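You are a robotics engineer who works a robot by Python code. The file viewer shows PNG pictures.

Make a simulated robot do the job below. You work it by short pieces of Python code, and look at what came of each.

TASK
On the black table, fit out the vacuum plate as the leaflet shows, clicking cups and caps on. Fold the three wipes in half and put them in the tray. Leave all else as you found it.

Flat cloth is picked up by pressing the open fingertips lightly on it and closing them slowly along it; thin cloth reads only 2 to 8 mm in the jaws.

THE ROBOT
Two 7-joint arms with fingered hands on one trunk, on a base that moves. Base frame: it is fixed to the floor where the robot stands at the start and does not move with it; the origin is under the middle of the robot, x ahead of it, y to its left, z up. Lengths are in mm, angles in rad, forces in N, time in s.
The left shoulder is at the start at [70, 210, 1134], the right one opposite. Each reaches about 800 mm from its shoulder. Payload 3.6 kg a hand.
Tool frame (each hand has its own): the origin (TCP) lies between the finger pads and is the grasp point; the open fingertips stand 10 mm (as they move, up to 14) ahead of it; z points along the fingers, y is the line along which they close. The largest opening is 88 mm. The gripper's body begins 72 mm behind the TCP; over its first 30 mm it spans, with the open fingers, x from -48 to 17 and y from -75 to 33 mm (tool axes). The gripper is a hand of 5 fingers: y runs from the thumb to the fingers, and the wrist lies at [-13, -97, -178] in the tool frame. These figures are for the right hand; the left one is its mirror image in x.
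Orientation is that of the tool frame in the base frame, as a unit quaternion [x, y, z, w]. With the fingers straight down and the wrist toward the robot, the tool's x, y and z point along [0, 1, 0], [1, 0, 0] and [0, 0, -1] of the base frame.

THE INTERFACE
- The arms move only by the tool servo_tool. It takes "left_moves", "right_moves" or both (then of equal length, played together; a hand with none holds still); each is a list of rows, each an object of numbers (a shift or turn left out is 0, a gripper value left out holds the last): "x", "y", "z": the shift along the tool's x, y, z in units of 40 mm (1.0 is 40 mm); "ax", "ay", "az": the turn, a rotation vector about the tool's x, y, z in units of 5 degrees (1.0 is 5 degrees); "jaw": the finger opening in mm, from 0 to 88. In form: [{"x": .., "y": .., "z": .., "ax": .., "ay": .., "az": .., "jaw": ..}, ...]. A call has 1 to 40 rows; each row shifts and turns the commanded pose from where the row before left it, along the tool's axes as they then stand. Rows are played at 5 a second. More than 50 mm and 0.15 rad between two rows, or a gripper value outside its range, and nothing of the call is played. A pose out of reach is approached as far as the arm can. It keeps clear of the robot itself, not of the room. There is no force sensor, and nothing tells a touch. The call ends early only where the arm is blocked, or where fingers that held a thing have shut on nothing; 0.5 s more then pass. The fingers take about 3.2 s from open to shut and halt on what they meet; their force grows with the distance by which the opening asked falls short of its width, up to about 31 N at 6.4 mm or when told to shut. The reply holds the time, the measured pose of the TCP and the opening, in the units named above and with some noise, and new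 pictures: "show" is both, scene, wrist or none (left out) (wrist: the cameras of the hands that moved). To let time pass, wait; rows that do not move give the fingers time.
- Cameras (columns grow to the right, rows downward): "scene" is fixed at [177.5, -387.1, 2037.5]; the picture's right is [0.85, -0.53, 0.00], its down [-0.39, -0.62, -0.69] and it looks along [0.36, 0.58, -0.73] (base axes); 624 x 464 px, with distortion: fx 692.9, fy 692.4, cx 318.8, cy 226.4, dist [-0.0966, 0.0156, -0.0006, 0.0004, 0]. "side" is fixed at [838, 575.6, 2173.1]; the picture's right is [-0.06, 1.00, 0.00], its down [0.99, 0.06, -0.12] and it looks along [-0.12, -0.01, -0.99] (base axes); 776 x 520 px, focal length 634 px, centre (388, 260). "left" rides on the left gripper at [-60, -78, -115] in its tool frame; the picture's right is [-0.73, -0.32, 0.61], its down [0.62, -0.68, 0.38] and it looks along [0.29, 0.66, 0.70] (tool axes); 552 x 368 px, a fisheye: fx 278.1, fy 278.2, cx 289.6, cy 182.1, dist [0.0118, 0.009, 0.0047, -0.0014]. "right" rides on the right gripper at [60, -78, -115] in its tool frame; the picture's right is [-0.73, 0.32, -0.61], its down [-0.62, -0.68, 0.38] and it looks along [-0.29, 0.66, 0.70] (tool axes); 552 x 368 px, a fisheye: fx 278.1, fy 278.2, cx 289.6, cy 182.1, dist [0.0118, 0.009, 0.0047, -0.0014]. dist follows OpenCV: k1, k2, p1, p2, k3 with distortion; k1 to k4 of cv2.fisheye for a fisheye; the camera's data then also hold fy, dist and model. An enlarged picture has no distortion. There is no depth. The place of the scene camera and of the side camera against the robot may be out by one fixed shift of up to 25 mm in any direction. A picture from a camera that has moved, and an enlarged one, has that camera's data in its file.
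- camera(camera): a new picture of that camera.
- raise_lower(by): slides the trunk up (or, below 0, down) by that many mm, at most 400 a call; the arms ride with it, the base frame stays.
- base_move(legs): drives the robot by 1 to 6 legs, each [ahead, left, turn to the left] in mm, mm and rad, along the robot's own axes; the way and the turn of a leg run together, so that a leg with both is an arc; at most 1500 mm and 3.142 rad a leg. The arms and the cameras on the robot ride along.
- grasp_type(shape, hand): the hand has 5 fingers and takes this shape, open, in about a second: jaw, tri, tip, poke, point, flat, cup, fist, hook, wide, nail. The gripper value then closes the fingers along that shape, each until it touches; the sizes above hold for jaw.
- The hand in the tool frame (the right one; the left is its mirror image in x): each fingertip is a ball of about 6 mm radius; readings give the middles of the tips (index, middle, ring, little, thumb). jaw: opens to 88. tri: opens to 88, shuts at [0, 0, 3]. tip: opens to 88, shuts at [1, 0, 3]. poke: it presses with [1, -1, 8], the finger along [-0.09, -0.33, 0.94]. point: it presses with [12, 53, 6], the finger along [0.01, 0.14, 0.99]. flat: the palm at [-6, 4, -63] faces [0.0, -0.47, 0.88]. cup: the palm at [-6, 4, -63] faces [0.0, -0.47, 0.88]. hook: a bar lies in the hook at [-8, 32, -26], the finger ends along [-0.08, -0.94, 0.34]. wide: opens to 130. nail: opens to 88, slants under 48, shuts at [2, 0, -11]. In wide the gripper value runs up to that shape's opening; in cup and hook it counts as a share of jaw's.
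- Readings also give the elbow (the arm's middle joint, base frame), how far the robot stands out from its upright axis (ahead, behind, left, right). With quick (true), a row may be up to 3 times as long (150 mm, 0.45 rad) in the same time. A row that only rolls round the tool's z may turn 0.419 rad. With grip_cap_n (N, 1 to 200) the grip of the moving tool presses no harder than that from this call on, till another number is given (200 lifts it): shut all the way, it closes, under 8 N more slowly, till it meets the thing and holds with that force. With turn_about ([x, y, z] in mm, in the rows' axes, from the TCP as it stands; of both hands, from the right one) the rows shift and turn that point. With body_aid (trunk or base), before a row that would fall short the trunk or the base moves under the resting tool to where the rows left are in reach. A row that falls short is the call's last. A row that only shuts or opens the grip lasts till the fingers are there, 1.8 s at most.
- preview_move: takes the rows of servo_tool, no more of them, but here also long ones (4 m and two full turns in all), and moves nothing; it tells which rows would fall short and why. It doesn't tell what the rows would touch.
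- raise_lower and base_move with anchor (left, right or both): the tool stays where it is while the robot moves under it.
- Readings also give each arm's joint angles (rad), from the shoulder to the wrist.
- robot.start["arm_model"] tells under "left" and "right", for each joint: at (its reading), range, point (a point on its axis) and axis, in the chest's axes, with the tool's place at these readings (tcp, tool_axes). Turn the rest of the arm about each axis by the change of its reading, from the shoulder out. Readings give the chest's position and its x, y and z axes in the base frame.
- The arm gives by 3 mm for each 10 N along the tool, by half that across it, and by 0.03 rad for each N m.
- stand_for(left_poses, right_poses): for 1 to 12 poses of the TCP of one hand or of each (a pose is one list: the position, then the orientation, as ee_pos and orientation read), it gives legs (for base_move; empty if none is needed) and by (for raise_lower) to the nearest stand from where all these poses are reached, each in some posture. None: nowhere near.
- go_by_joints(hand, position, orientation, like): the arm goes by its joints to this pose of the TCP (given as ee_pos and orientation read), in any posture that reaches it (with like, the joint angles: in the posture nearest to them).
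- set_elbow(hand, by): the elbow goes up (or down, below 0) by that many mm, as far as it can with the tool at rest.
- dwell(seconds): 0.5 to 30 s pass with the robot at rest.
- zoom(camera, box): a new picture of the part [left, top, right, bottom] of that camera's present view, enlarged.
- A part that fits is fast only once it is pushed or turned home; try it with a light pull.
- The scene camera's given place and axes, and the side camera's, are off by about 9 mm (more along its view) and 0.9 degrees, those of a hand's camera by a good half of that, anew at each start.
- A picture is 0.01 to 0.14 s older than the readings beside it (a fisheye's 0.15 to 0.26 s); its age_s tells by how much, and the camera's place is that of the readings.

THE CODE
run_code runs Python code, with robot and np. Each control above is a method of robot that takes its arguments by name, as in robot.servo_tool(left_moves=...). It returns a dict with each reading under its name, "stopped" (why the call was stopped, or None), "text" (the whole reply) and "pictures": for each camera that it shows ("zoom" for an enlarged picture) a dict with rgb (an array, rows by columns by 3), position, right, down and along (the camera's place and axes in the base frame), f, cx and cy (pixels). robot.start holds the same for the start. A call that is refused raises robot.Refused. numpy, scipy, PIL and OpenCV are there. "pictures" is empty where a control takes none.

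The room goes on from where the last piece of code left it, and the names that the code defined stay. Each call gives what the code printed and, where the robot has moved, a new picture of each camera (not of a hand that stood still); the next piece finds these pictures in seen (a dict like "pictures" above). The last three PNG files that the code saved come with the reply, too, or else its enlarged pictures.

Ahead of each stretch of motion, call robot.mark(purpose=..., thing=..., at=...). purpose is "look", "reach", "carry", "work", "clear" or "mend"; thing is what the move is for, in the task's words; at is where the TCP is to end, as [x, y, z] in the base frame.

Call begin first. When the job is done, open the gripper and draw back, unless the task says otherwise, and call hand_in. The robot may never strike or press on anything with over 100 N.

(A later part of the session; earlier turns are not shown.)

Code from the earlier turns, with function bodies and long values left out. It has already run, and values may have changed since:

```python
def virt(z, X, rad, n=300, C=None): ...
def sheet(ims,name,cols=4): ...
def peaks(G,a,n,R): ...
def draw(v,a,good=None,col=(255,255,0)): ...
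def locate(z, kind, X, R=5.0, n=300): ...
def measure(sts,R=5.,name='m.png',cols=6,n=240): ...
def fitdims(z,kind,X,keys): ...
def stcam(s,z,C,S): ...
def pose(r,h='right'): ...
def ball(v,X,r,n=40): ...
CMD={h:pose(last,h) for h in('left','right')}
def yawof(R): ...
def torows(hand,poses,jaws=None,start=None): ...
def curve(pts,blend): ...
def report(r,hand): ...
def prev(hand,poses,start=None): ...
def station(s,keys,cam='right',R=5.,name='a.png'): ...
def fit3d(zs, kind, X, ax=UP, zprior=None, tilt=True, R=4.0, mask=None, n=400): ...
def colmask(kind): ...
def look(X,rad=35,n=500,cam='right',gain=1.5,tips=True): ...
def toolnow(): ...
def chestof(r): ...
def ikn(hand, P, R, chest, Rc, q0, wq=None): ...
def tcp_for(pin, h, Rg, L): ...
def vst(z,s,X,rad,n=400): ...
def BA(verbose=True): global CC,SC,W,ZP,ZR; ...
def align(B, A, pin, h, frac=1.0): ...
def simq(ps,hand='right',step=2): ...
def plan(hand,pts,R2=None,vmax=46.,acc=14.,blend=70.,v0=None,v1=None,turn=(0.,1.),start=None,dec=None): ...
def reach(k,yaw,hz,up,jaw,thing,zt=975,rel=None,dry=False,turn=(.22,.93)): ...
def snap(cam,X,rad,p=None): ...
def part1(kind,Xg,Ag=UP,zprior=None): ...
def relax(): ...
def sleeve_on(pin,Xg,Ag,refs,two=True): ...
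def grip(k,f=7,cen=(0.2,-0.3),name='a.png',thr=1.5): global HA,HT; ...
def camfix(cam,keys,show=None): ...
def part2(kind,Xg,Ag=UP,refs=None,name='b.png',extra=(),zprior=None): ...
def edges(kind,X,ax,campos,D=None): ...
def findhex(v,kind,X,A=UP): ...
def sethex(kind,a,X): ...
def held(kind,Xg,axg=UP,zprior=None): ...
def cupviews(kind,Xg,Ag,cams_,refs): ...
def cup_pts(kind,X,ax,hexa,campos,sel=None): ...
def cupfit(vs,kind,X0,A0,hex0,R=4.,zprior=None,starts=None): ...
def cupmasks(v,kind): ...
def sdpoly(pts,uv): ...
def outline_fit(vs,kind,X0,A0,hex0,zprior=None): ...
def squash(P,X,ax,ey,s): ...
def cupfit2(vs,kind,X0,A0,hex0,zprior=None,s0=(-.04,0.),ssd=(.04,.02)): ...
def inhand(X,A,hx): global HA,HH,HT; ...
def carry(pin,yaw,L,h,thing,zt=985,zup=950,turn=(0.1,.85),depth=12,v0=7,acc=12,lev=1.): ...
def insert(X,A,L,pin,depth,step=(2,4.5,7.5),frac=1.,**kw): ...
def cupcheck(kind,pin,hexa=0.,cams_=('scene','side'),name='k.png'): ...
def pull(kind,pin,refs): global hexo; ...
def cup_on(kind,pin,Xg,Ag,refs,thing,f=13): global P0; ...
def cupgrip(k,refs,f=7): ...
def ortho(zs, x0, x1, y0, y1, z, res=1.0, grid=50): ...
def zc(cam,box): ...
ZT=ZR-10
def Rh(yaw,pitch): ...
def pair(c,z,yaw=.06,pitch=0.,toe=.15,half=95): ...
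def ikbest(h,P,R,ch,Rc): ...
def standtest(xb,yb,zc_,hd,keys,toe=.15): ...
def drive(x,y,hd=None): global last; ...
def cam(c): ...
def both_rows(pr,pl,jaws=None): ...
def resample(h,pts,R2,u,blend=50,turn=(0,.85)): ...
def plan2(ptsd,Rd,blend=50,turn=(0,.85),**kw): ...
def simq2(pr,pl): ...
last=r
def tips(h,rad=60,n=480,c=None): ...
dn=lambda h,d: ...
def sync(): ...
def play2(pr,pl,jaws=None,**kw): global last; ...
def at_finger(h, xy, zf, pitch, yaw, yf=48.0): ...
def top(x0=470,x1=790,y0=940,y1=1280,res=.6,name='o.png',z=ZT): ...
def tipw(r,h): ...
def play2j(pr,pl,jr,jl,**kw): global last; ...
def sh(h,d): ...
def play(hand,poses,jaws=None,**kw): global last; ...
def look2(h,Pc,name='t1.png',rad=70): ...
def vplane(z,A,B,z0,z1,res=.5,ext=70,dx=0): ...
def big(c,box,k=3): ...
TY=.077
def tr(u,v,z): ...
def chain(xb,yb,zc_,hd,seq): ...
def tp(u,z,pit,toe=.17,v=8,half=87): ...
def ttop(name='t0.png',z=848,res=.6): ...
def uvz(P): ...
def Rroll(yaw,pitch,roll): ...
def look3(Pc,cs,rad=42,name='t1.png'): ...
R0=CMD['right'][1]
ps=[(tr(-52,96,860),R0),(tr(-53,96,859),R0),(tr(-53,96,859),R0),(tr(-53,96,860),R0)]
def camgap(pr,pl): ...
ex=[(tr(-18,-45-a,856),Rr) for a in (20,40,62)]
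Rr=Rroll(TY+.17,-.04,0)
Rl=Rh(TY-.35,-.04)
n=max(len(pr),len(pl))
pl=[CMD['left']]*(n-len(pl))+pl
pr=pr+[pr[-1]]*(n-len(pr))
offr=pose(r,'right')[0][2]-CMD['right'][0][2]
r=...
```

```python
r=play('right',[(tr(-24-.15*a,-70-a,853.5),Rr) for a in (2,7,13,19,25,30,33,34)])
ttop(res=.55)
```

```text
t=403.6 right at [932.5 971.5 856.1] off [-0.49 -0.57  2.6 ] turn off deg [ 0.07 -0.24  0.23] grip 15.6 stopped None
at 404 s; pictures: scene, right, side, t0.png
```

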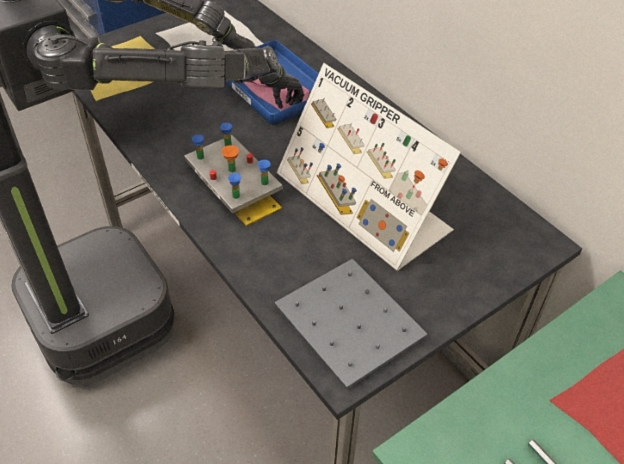

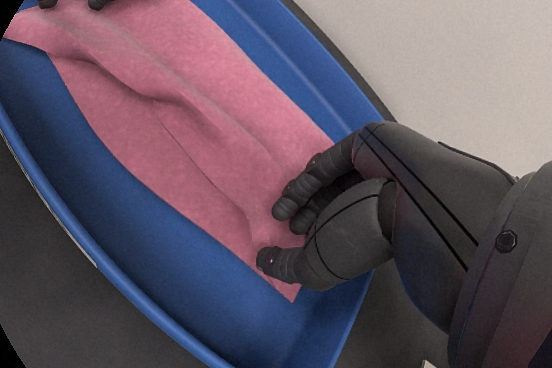

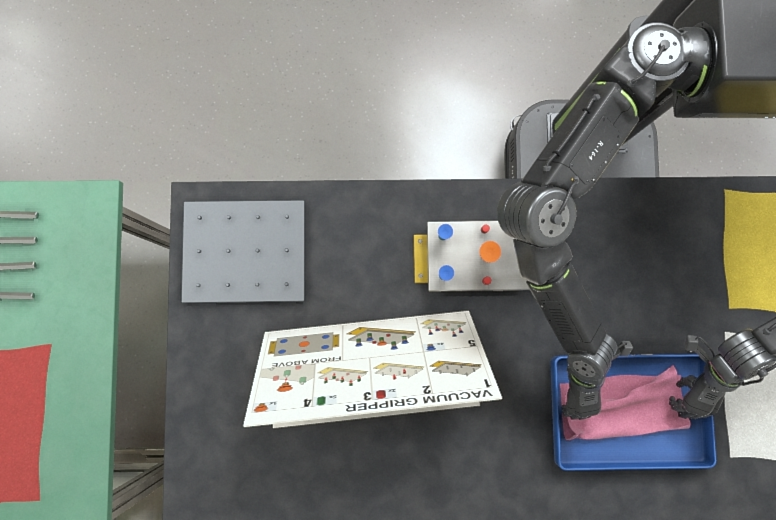

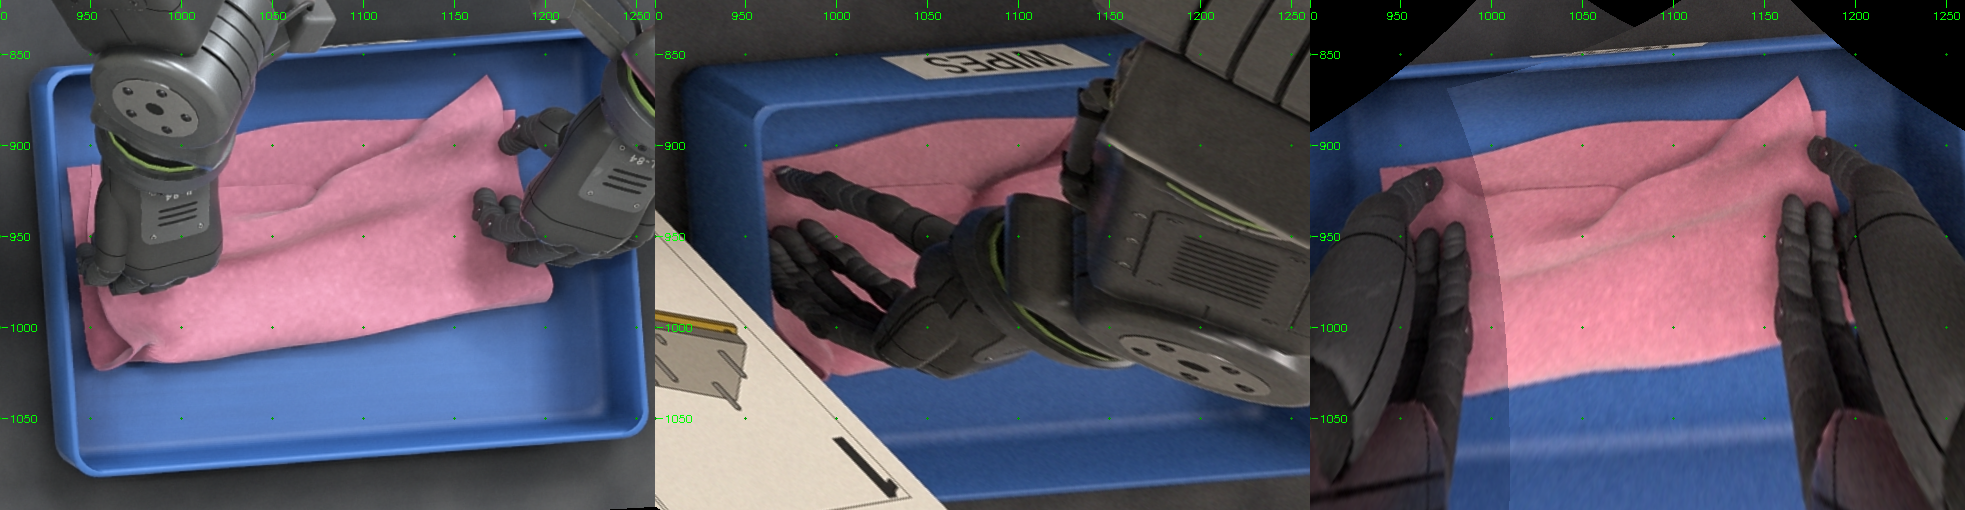

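```python
def edge_pts(c_,ys,x0,x1,z=ZT,rad=None):
    # near edge of a bright wipe on the dark table, along lines of constant y
    out=[]
    for y in ys:
        zz=snap(c_,[(x0+x1)/2,y,z],45)
        if zz is None: out.append(np.nan); continue
        im=ortho([zz],x0,x1,y-3,y+3,z,.25,grid=0).astype(float).sum(2).mean(1)
        g=np.convolve(im,[1]*5+[0]+[-1]*5,'same')[8:-8]; out.append(x0+.25*(np.argmax(g)+8))
    return np.round(out,1)
ys=[1290,1305,1320,1400,1480,1495,1510]
print(edge_pts('scene',ys,755,810)); print(edge_pts('side',ys[:3],755,810))
Wy=.058
def wp(x,z,pit,toe=.12,half=96,y=1401): return pair(np.array([x,y]),z,yaw=Wy,pitch=pit,toe=toe,half=half)
def tp(u,z,pit,toe=.12,v=0,half=96): return pair(tr(u,v,0),z,yaw=TY,pitch=pit,toe=toe,half=half)
for pit in (.2,.4):
  print(pit)
  chain(294.5,1171.6,1183,.058,[('pinch',wp(795,849,.035)),('lift',wp(870,1000,pit*.7)),('top',wp(880,1120,pit,y=1380)),('tray',tp(-72,1120,pit)),('turn',tp(50,965,pit*.7)),('end',tp(-56,870,0))])
```

```text
[777.5 791.2 791.  784.5 780.8 778.  774.5]
[787.5 789.5 804.5]
0.2
right pinch    e0 m0.35 [ 1.58 -0.05 -2.11  1.5  -2.3   1.07 -1.32] elbow [ 677. 1023. 1171.]
right lift     e0 m0.35 [ 1.82  0.01 -1.97  1.42 -2.09  1.06 -1.6 ] elbow [ 673. 1005. 1249.]
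right top      e0 m0.35 [ 2.07  0.08 -1.94  1.44 -1.87  1.06 -1.73] elbow [ 649.  982. 1323.]
right tray     e0 m0.49 [ 2.19  0.97 -2.07  1.87 -1.88  0.89 -2.22] elbow [ 554.  736. 1285.]
right turn     e0 m0.49 [ 1.74  0.62 -2.08  1.22 -1.81  0.56 -2.42] elbow [ 646.  822. 1213.]
right end      e0 m0.47 [ 1.63  0.8  -2.09  1.6  -2.18  0.65 -2.08] elbow [ 618.  775. 1182.]
left pinch    e0 m0.61 [ 1.2   1.2  -1.66  1.9   0.7  -0.73  0.99] elbow [ 462. 1667. 1133.]
left lift     e0 m0.51 [ 1.47  1.14 -1.52  1.8   1.04 -0.9   0.72] elbow [ 489. 1659. 1171.]
left top      e0 m0.35 [ 1.76  1.08 -1.53  1.79  1.2  -1.06  0.69] elbow [ 503. 1650. 1218.]
left tray     e0 m0.35 [ 2.13  0.22 -1.98  1.64  1.24 -1.06  1.49] elbow [ 612. 1439. 1338.]
left turn     e0 m0.39 [ 1.69 -0.01 -2.07  0.92  1.23 -0.77  1.15] elbow [ 658. 1373. 1206.]
left end      e0 m0.44 [ 1.63  0.09 -2.13  1.34  1.01 -0.87  1.53] elbow [ 658. 1404. 1187.]
0.4
right pinch    e0 m0.35 [ 1.58 -0.05 -2.11  1.5  -2.3   1.07 -1.32] elbow [ 677. 1023. 1171.]
right lift     e0 m0.35 [ 1.86  0.   -2.05  1.51 -2.27  1.06 -1.39] elbow [ 671. 1006. 1258.]
right top      e0 m0.35 [ 2.1   0.1  -2.01  1.6  -2.16  1.06 -1.45] elbow [ 646.  977. 1329.]
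right tray     e0 m0.35 [ 2.27  1.03 -2.22  2.02 -2.24  0.76 -1.92] elbow [ 537.  723. 1284.]
right turn     e0 m0.35 [ 1.8   0.65 -2.22  1.34 -2.2   0.42 -1.98] elbow [ 640.  813. 1224.]
right end      e0 m0.35 [ 1.7   0.77 -2.22  1.6  -2.17  0.59 -2.01] elbow [ 623.  782. 1198.]
left pinch    e0 m0.61 [ 1.2   1.2  -1.66  1.9   0.7  -0.73  0.99] elbow [ 462. 1667. 1133.]
left lift     e0 m0.63 [ 1.43  1.2  -1.52  1.89  0.83 -0.78  0.87] elbow [ 472. 1667. 1165.]
left top      e0 m0.48 [ 1.61  1.17 -1.42  1.93  0.95 -0.93  0.83] elbow [ 481. 1663. 1194.]
left tray     e0 m0.35 [ 2.18  0.21 -2.07  1.79  0.95 -1.06  1.77] elbow [ 606. 1439. 1347.]
left turn     e0 m0.39 [ 1.73  0.01 -2.17  1.08  0.97 -0.72  1.5 ] elbow [ 657. 1382. 1218.]
left end      e0 m0.36 [ 1.68  0.06 -2.2   1.34  1.06 -0.82  1.57] elbow [ 658. 1396. 1200.]
at 404 s; pictures: 1882_zoom.png, 1884_zoom.png, 1886_zoom.png
```

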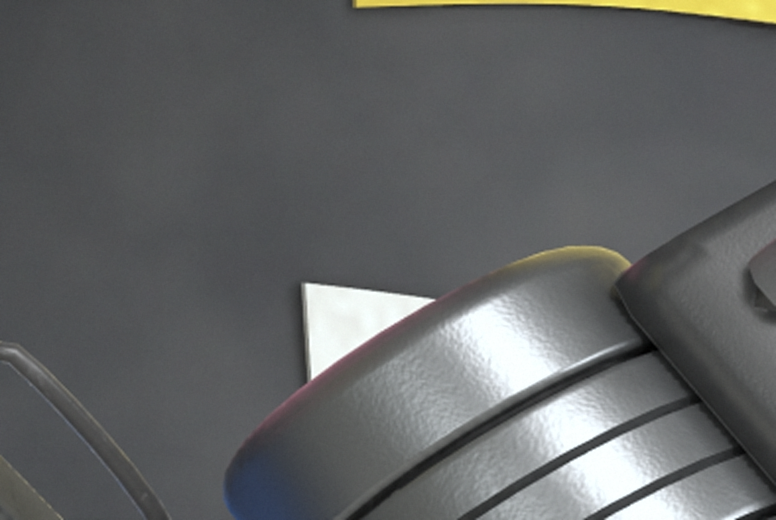

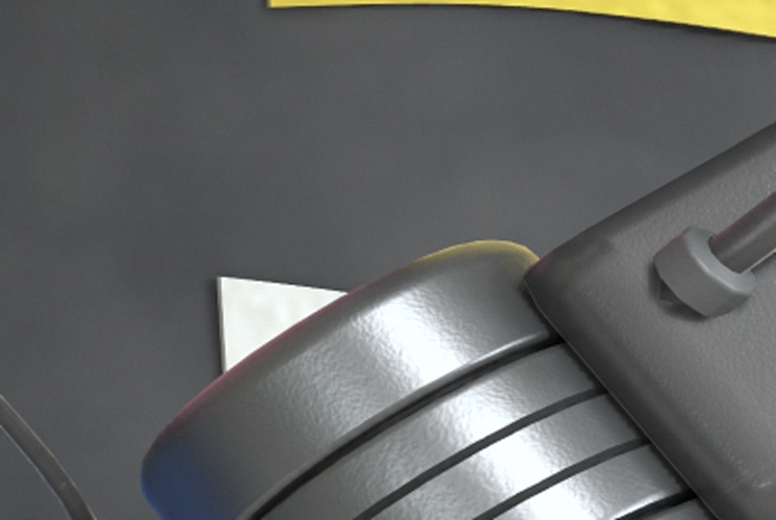

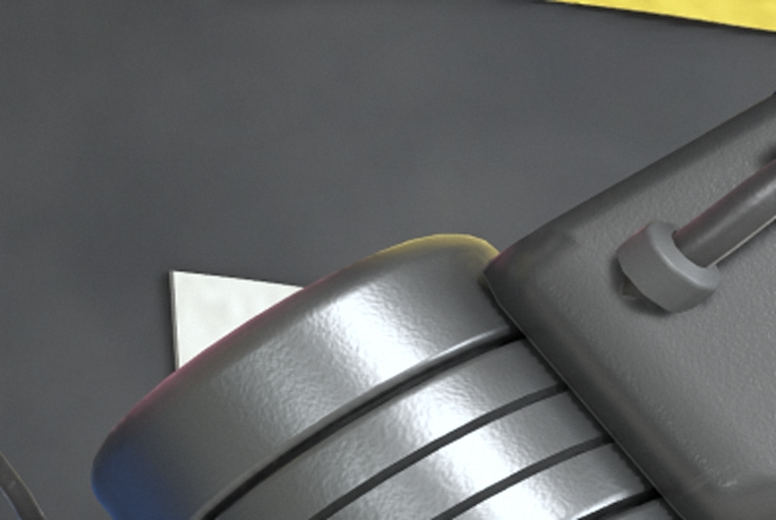

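```python
def hem_targets(edge,yaw,z,toe=.12,pit=.035,d=12.):
    out={}
    for h,s in(('right',1),('left',-1)):
        a=yaw+s*toe; out[h]=(np.r_[np.array(edge[h])+d*np.array([np.cos(a),np.sin(a)]),z],Rh(a,pit))
    return out
edge={'right':(790.5,1306),'left':(778,1496)}
G=hem_targets(edge,Wy,866)
robot.mark(purpose='reach',thing='white wipe',at=G['right'][0].round().tolist())
pts={'right':[CMD['right'][0]+[0,4,62],G['right'][0]+[15,-50,62],G['right'][0]],'left':[CMD['left'][0]+[0,0,70],G['left'][0]+[15,-45,62],G['left'][0]]}
pr,pl=plan2(pts,{h:G[h][1] for h in G},blend=50,turn=(.1,.9),vmax=44,acc=10,v1=6,dec=9)
print(len(pr),min(camgap(pr,pl)),[p.round() for p,_ in pr]); simq2(pr,pl)
r=play2(pr,pl,[None,None]+[34]*(len(pr)-2))
ttop(res=.55)
top(740,900,1250,1560,.5,'t1.png')
```

```text
14 88 [array([933., 973., 863.]), array([933., 974., 883.]), array([928., 987., 907.]), array([ 915., 1021.,  917.]), array([ 898., 1060.,  919.]), array([ 882., 1100.,  921.]), array([ 866., 1140.,  923.]), array([ 850., 1179.,  925.]), array([ 833., 1219.,  926.]), array([ 819., 1256.,  917.]), array([ 811., 1281.,  899.]), array([ 806., 1295.,  882.]), array([ 803., 1305.,  870.]), array([ 802., 1308.,  866.])]
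every row is in reach
worst miss 0.0 least margin 0.35 least wrist bend 0.59 end [ 1.63 -0.05 -2.11  1.52 -2.26  1.06 -1.32]
worst miss 0.0 least margin 0.35 least wrist bend 0.76 end [ 1.27  1.21 -1.68  1.93  0.74 -0.76  0.98]
t=406.9 right at [ 801.5 1307.5  865. ] off [-0.81 -0.62 -1.  ] turn off deg [-0.29  0.27  0.1 ] grip 31.2 stopped None
t=406.9 left at [ 790.2 1495.2  866.2] off [ 0.22 -0.06  0.2 ] turn off deg [ 0.14 -0.19 -0.09] grip 32.3 stopped None
at 407 s; pictures: scene, right, left, side, t0.png, t1.png
```

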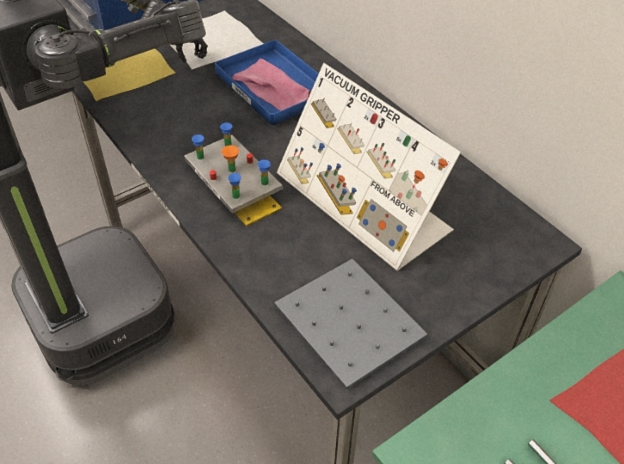

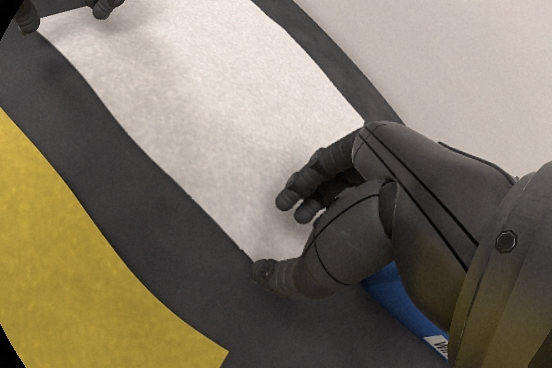

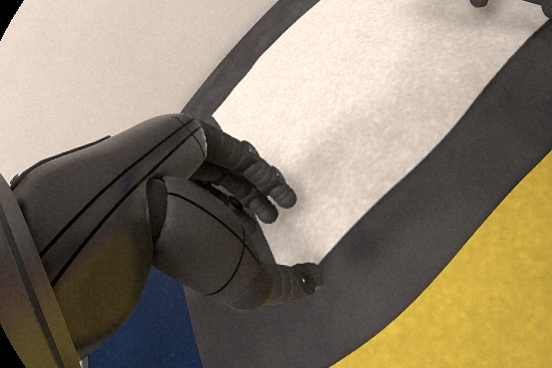

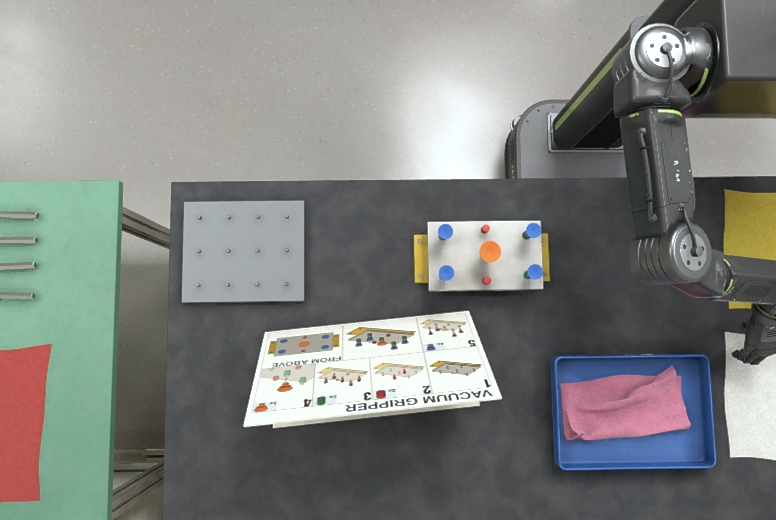

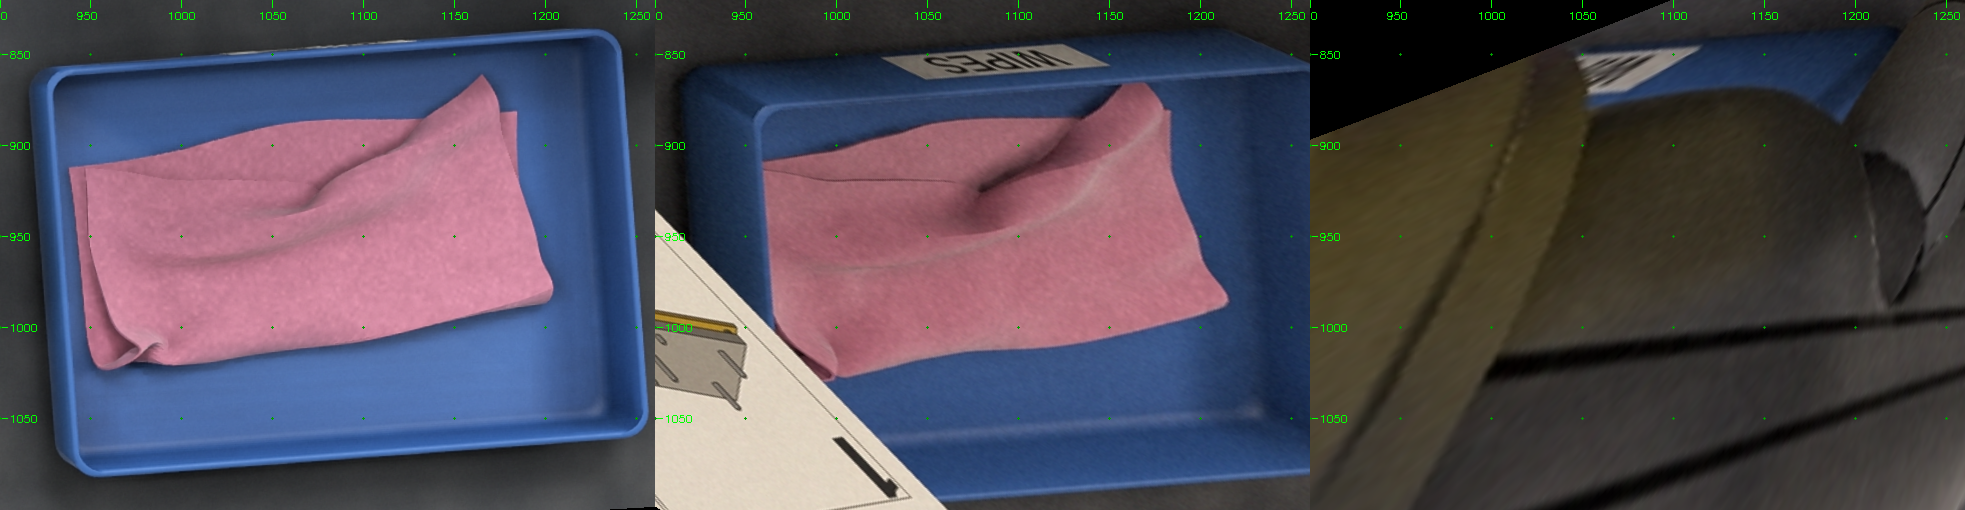

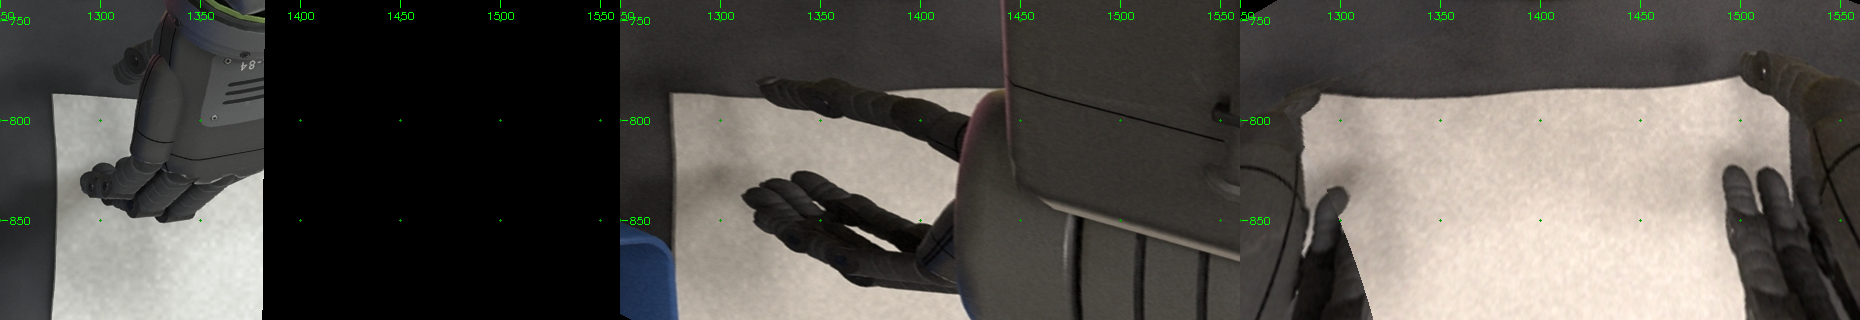

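```python
sync()
Rr=Rh(TY+.15,-.05); Rl=Rh(TY-.15,-.10)
Tr,Tl=tr(-48,-103,853.6),tr(-61,78,853.3)
robot.mark(purpose='mend',thing='pink wipe',at=tr(-49,103,853).round().tolist())
pts={'right':[CMD['right'][0]+[10,-15,55],Tr+[0,0,58],Tr],'left':[CMD['left'][0]+[10,-15,55],Tl+[0,0,58],Tl]}
pr,pl=plan2(pts,{'right':Rr,'left':Rl},blend=42,turn=(.05,.85),vmax=44,acc=11,v1=3,dec=8)
print(len(pr),min(camgap(pr,pl)),[uvz(p).round() for p,_ in pl]); simq2(pr,pl)
r=play2j(pr,pl,[16]*len(pr),[0]*len(pr))
offs=[pose(r,h)[0][2]-CMD[h][0][2] for h in('right','left')]
ttop(res=.55)
```

```text
15 83 [array([-130.,  426.,  876.]), array([-126.,  420.,  895.]), array([-121.,  400.,  915.]), array([-113.,  360.,  920.]), array([-105.,  320.,  918.]), array([-98., 280., 917.]), array([-91., 240., 916.]), array([-83., 200., 915.]), array([-76., 159., 914.]), array([-69., 120., 913.]), array([-63.,  90., 904.]), array([-61.,  79., 884.]), array([-61.,  78., 866.]), array([-61.,  78., 856.]), array([-61.,  78., 853.])]
every row is in reach
worst miss 0.0 least margin 0.35 least wrist bend 0.54 end [ 1.67  0.74 -2.22  1.49 -2.    0.54 -2.2 ]
worst miss 0.0 least margin 0.34 least wrist bend 0.79 end [ 1.45  0.06 -1.89  1.18  1.03 -0.99  1.26]
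t=410.5 right at [914.  969.9 855.8] off [-0.07 -1.71  2.2 ] turn off deg [ 0.29 -0.47 -0.26] grip 15.8 stopped None
t=410.5 left at [ 886.7 1148.8  854.9] off [-0.48 -2.28  1.6 ] turn off deg [ 0.19 -0.3   0.12] grip 0.0 stopped None
at 411 s; pictures: scene, right, left, side, t0.png
```

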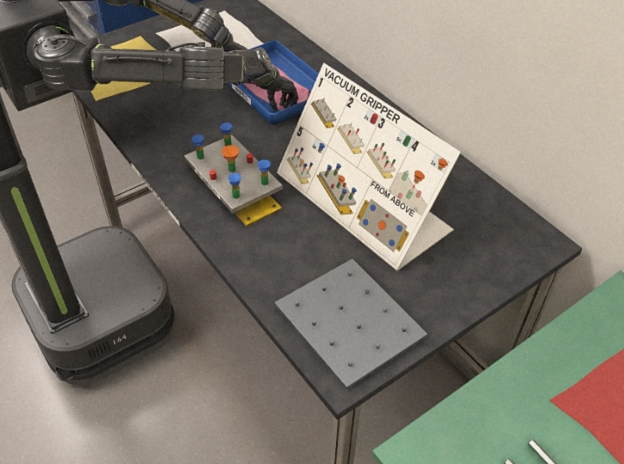

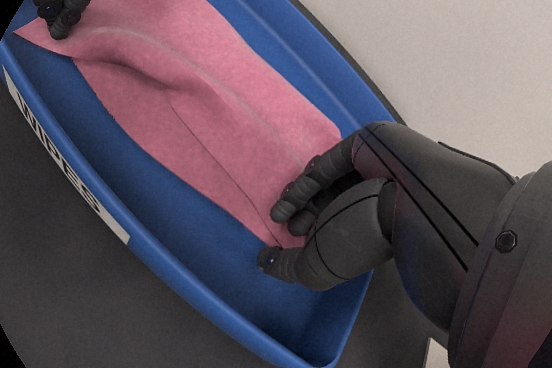

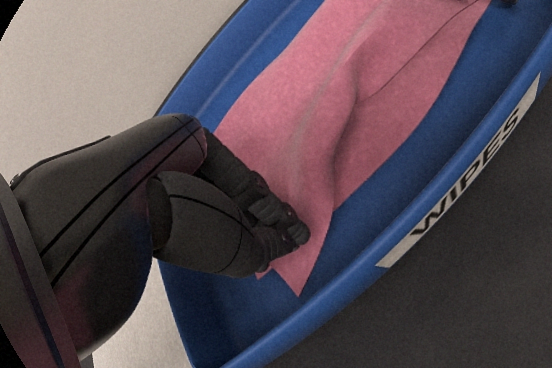

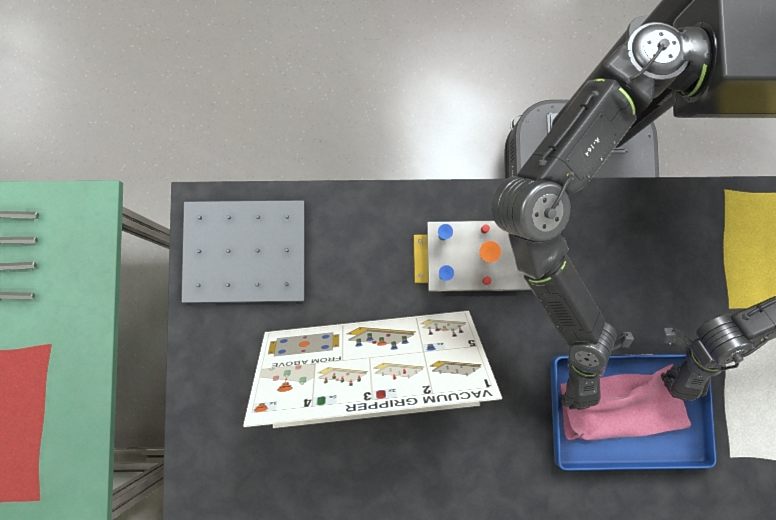

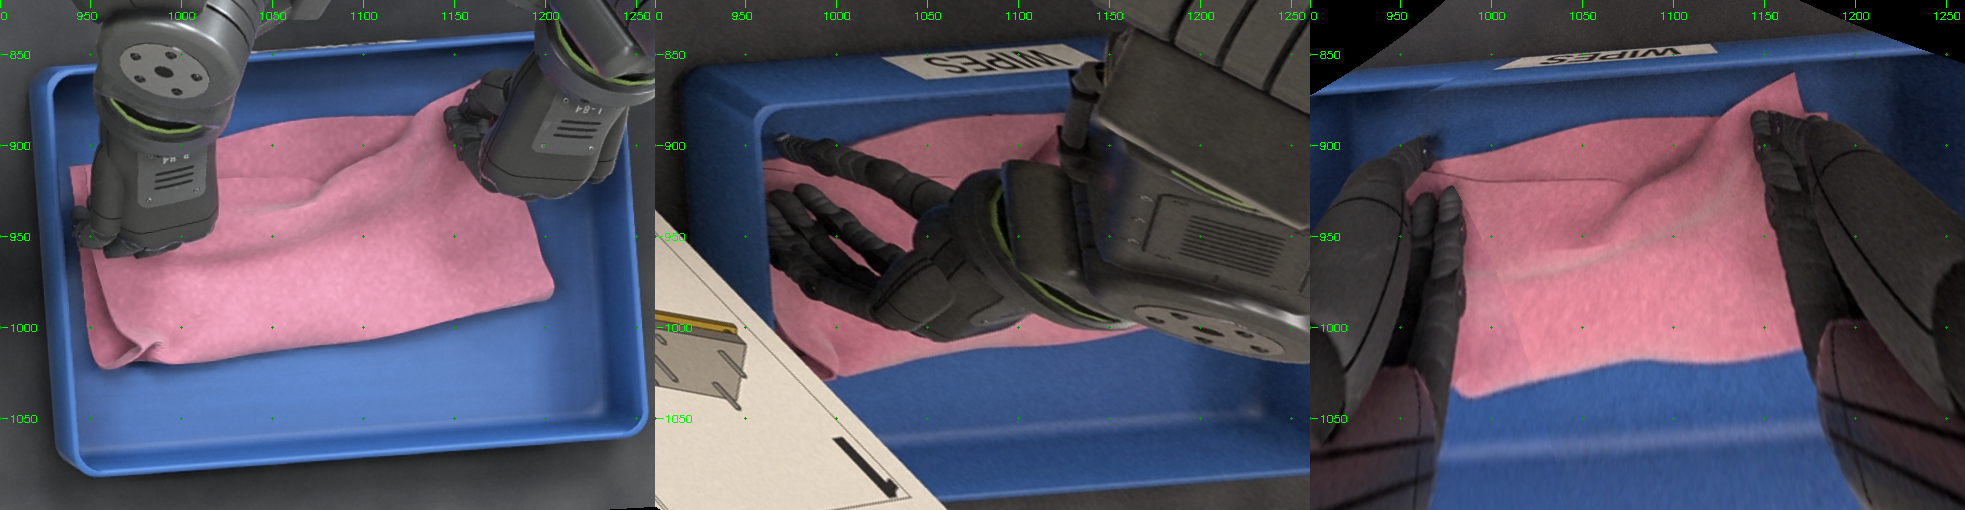

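```python
r=play('left',[(tr(-61+8*a,78+26*a,853.0),Rl) for a in (.08,.25,.45,.65,.85,1)])
ttop(res=.55)
```

```text
t=414.9 left at [ 893.1 1174.6  854.6] off [-0.06 -3.01  1.6 ] turn off deg [ 0.11 -0.38  0.12] grip 0.0 stopped None
at 415 s; pictures: scene, left, side, t0.png
```

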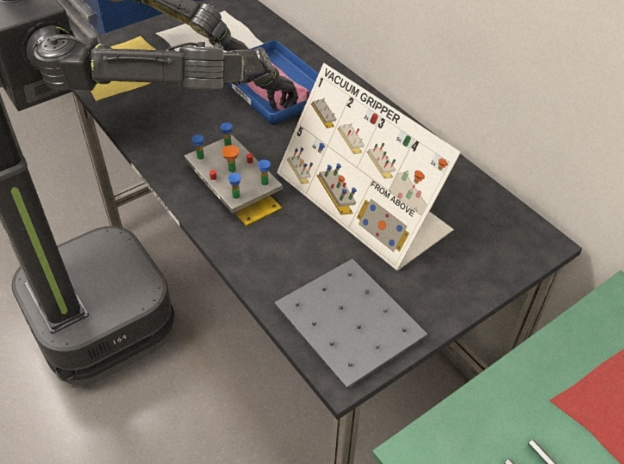

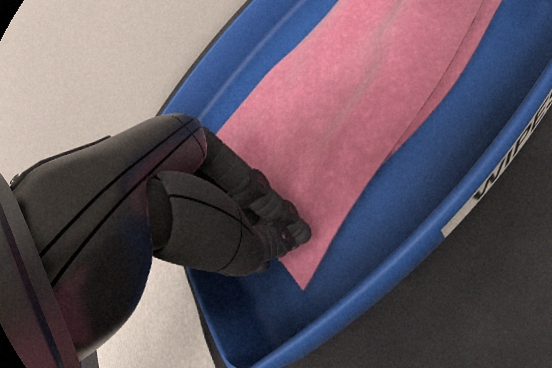

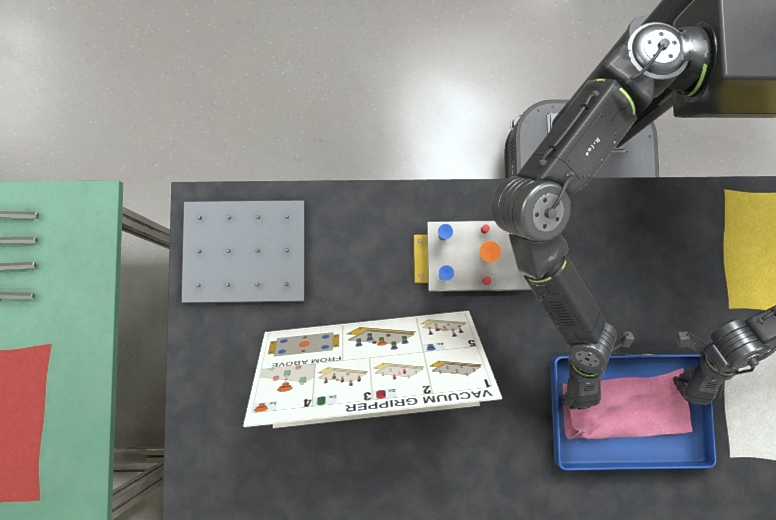

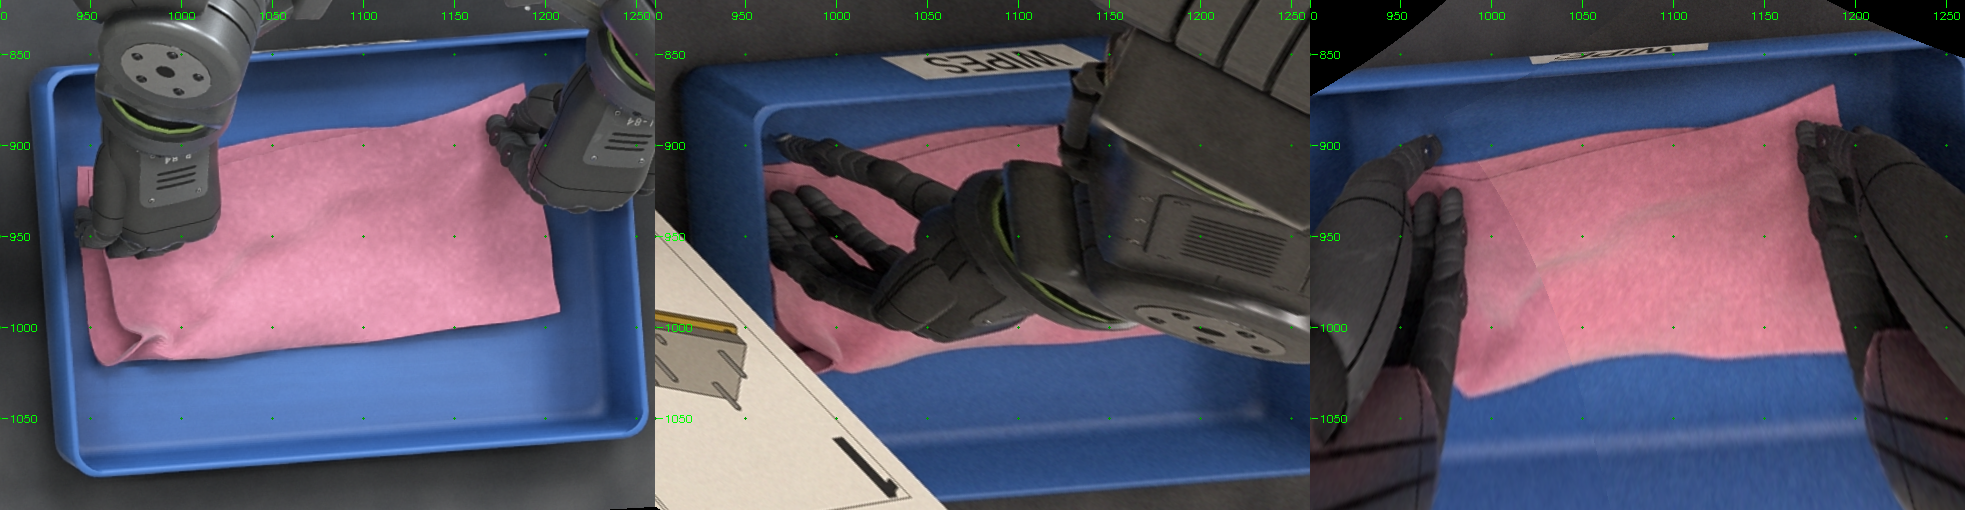

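```python
edge={'right':(789,1305),'left':(779,1496)}
G=hem_targets(edge,Wy,848.3,d=13.5)
robot.mark(purpose='reach',thing='white wipe',at=G['right'][0].round().tolist())
pts={'right':[CMD['right'][0]+[0,4,62],G['right'][0]+[12,-25,72],G['right'][0]+[0,0,18],G['right'][0]],'left':[CMD['left'][0]+[0,0,68],G['left'][0]+[12,-25,72],G['left'][0]+[0,0,18],G['left'][0]]}
pr,pl=plan2(pts,{h:G[h][1] for h in G},blend=45,turn=(.1,.85),vmax=44,acc=10,v1=3,dec=7)
print(len(pr),min(camgap(pr,pl)),[p.round() for p,_ in pr][-6:]); simq2(pr,pl)
r=play2(pr,pl,[None,None]+[34]*(len(pr)-2))
for h in G: print(r[h+'_fingertips']); print(tipw(r,h)[[0,1,4]])
def lookhem(name='t1.png',rad=45):
    ims=[]
    for h,o in(('right','left'),('left','right')):
        Pc=pose(last,h)[0]
        for c_ in(h,o):
            z=snap(c_,Pc,rad*1.15); ims.append(virt(z,Pc,rad,490)['rgb'] if z is not None else np.zeros((490,490,3),np.uint8))
    sheet(ims,name,4)
lookhem()
```

```text
15 88 [array([ 818., 1269.,  916.]), array([ 810., 1292.,  899.]), array([ 805., 1302.,  877.]), array([ 803., 1307.,  861.]), array([ 802., 1307.,  851.]), array([ 802., 1307.,  848.])]
every row is in reach
worst miss 0.0 least margin 0.35 least wrist bend 0.59 end [ 1.58 -0.05 -2.11  1.49 -2.3   1.06 -1.32]
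worst miss 0.0 least margin 0.35 least wrist bend 0.66 end [ 1.45  1.16 -1.96  1.89  0.68 -0.66  1.11]
t=419.8 right at [ 802.3 1307.2  850.7] off [ 0.01 -0.19  2.4 ] turn off deg [-0.02  0.05 -0.13] grip 34.5 stopped None
t=419.8 left at [ 792.2 1494.9  850.7] off [-0.27 -0.26  2.4 ] turn off deg [-0.1 -0.1 -0.1] grip 33.0 stopped None
[[5.4, 23.2, 3.2], [-8.8, 23.3, 2.9], [-23.6, 22.8, 1.0], [-35.7, 24.6, -10.5], [-0.2, -22.9, 2.3]]
[[ 824.3 1316.6  848.3]
 [ 826.9 1302.6  848.6]
 [ 779.9 1303.   847.6]]
[[-4.6, 23.8, 3.7], [10.4, 22.9, 4.4], [23.1, 23.2, -0.3], [36.2, 24.3, -10.4], [1.0, -23.3, 1.9]]
[[ 815.8 1488.8  847.9]
 [ 815.9 1503.8  847.1]
 [ 769.1 1497.4  847.9]]
at 420 s; pictures: scene, right, left, side, t1.png
```

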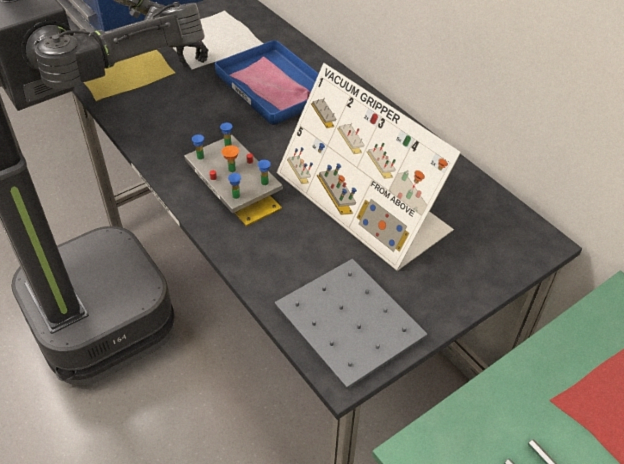

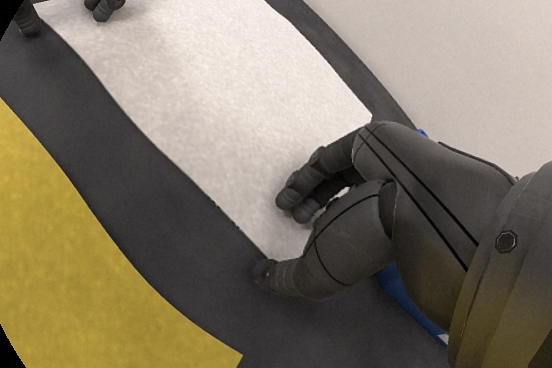

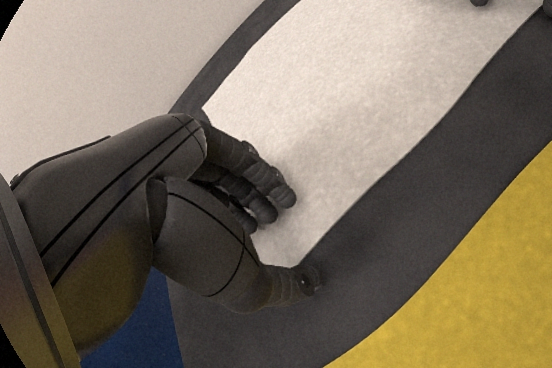

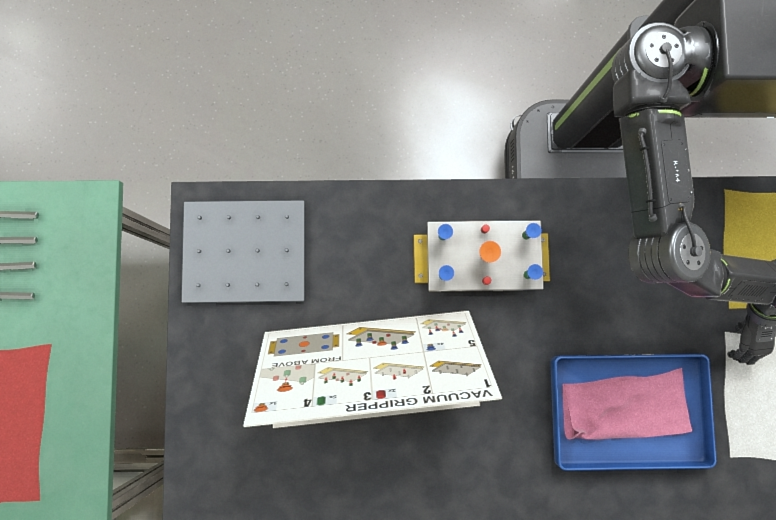

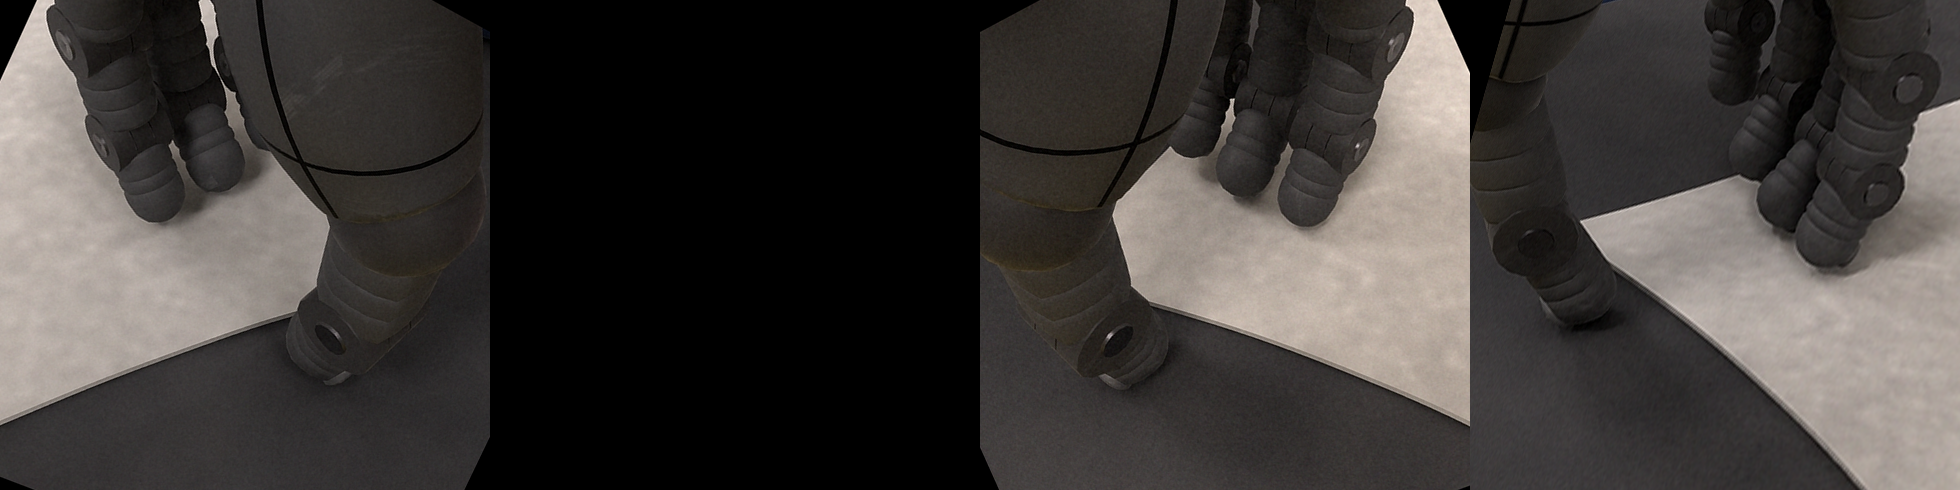

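```python
robot.mark(purpose='work',thing='white wipe',at=(G['right'][0]+[9,1,0]).round().tolist())
def fw(h,d,dz=0): P,R=G[h]; y=R[:,1]*[1,1,0]; return P+y/np.linalg.norm(y)*d+[0,0,dz],R
ds=[2,4,6,8]; js=[30,26,22,18]
r=play2([fw('right',d) for d in ds],[fw('left',d) for d in ds],js)
for h in G: print(r[h+'_fingertips']); print(tipw(r,h)[[0,1,4]])
lookhem()
```

```text
t=421.3 right at [ 810.8 1308.7  850. ] off [ 0.64 -0.11  1.7 ] turn off deg [-0.   -0.11 -0.22] grip 17.2 stopped None
t=421.3 left at [ 801.  1494.7  850.2] off [0.54 0.03 1.9 ] turn off deg [-0.18 -0.18 -0.1 ] grip 16.9 stopped None
[[5.4, 14.6, 3.6], [-8.8, 14.9, 3.2], [-22.8, 15.4, 0.2], [-35.7, 17.0, -10.6], [1.0, -9.7, 0.9]]
[[ 824.4 1316.6  846.9]
 [ 827.1 1302.6  847.4]
 [ 801.1 1308.   848.7]]
[[-4.8, 15.1, 3.1], [9.5, 14.7, 2.6], [22.9, 16.0, 0.0], [35.2, 17.1, -9.4], [0.4, -9.7, 1.4]]
[[ 815.9 1488.9  847.7]
 [ 816.4 1503.2  848.1]
 [ 791.4 1495.7  848.4]]
at 421 s; pictures: scene, right, left, side, t1.png
```

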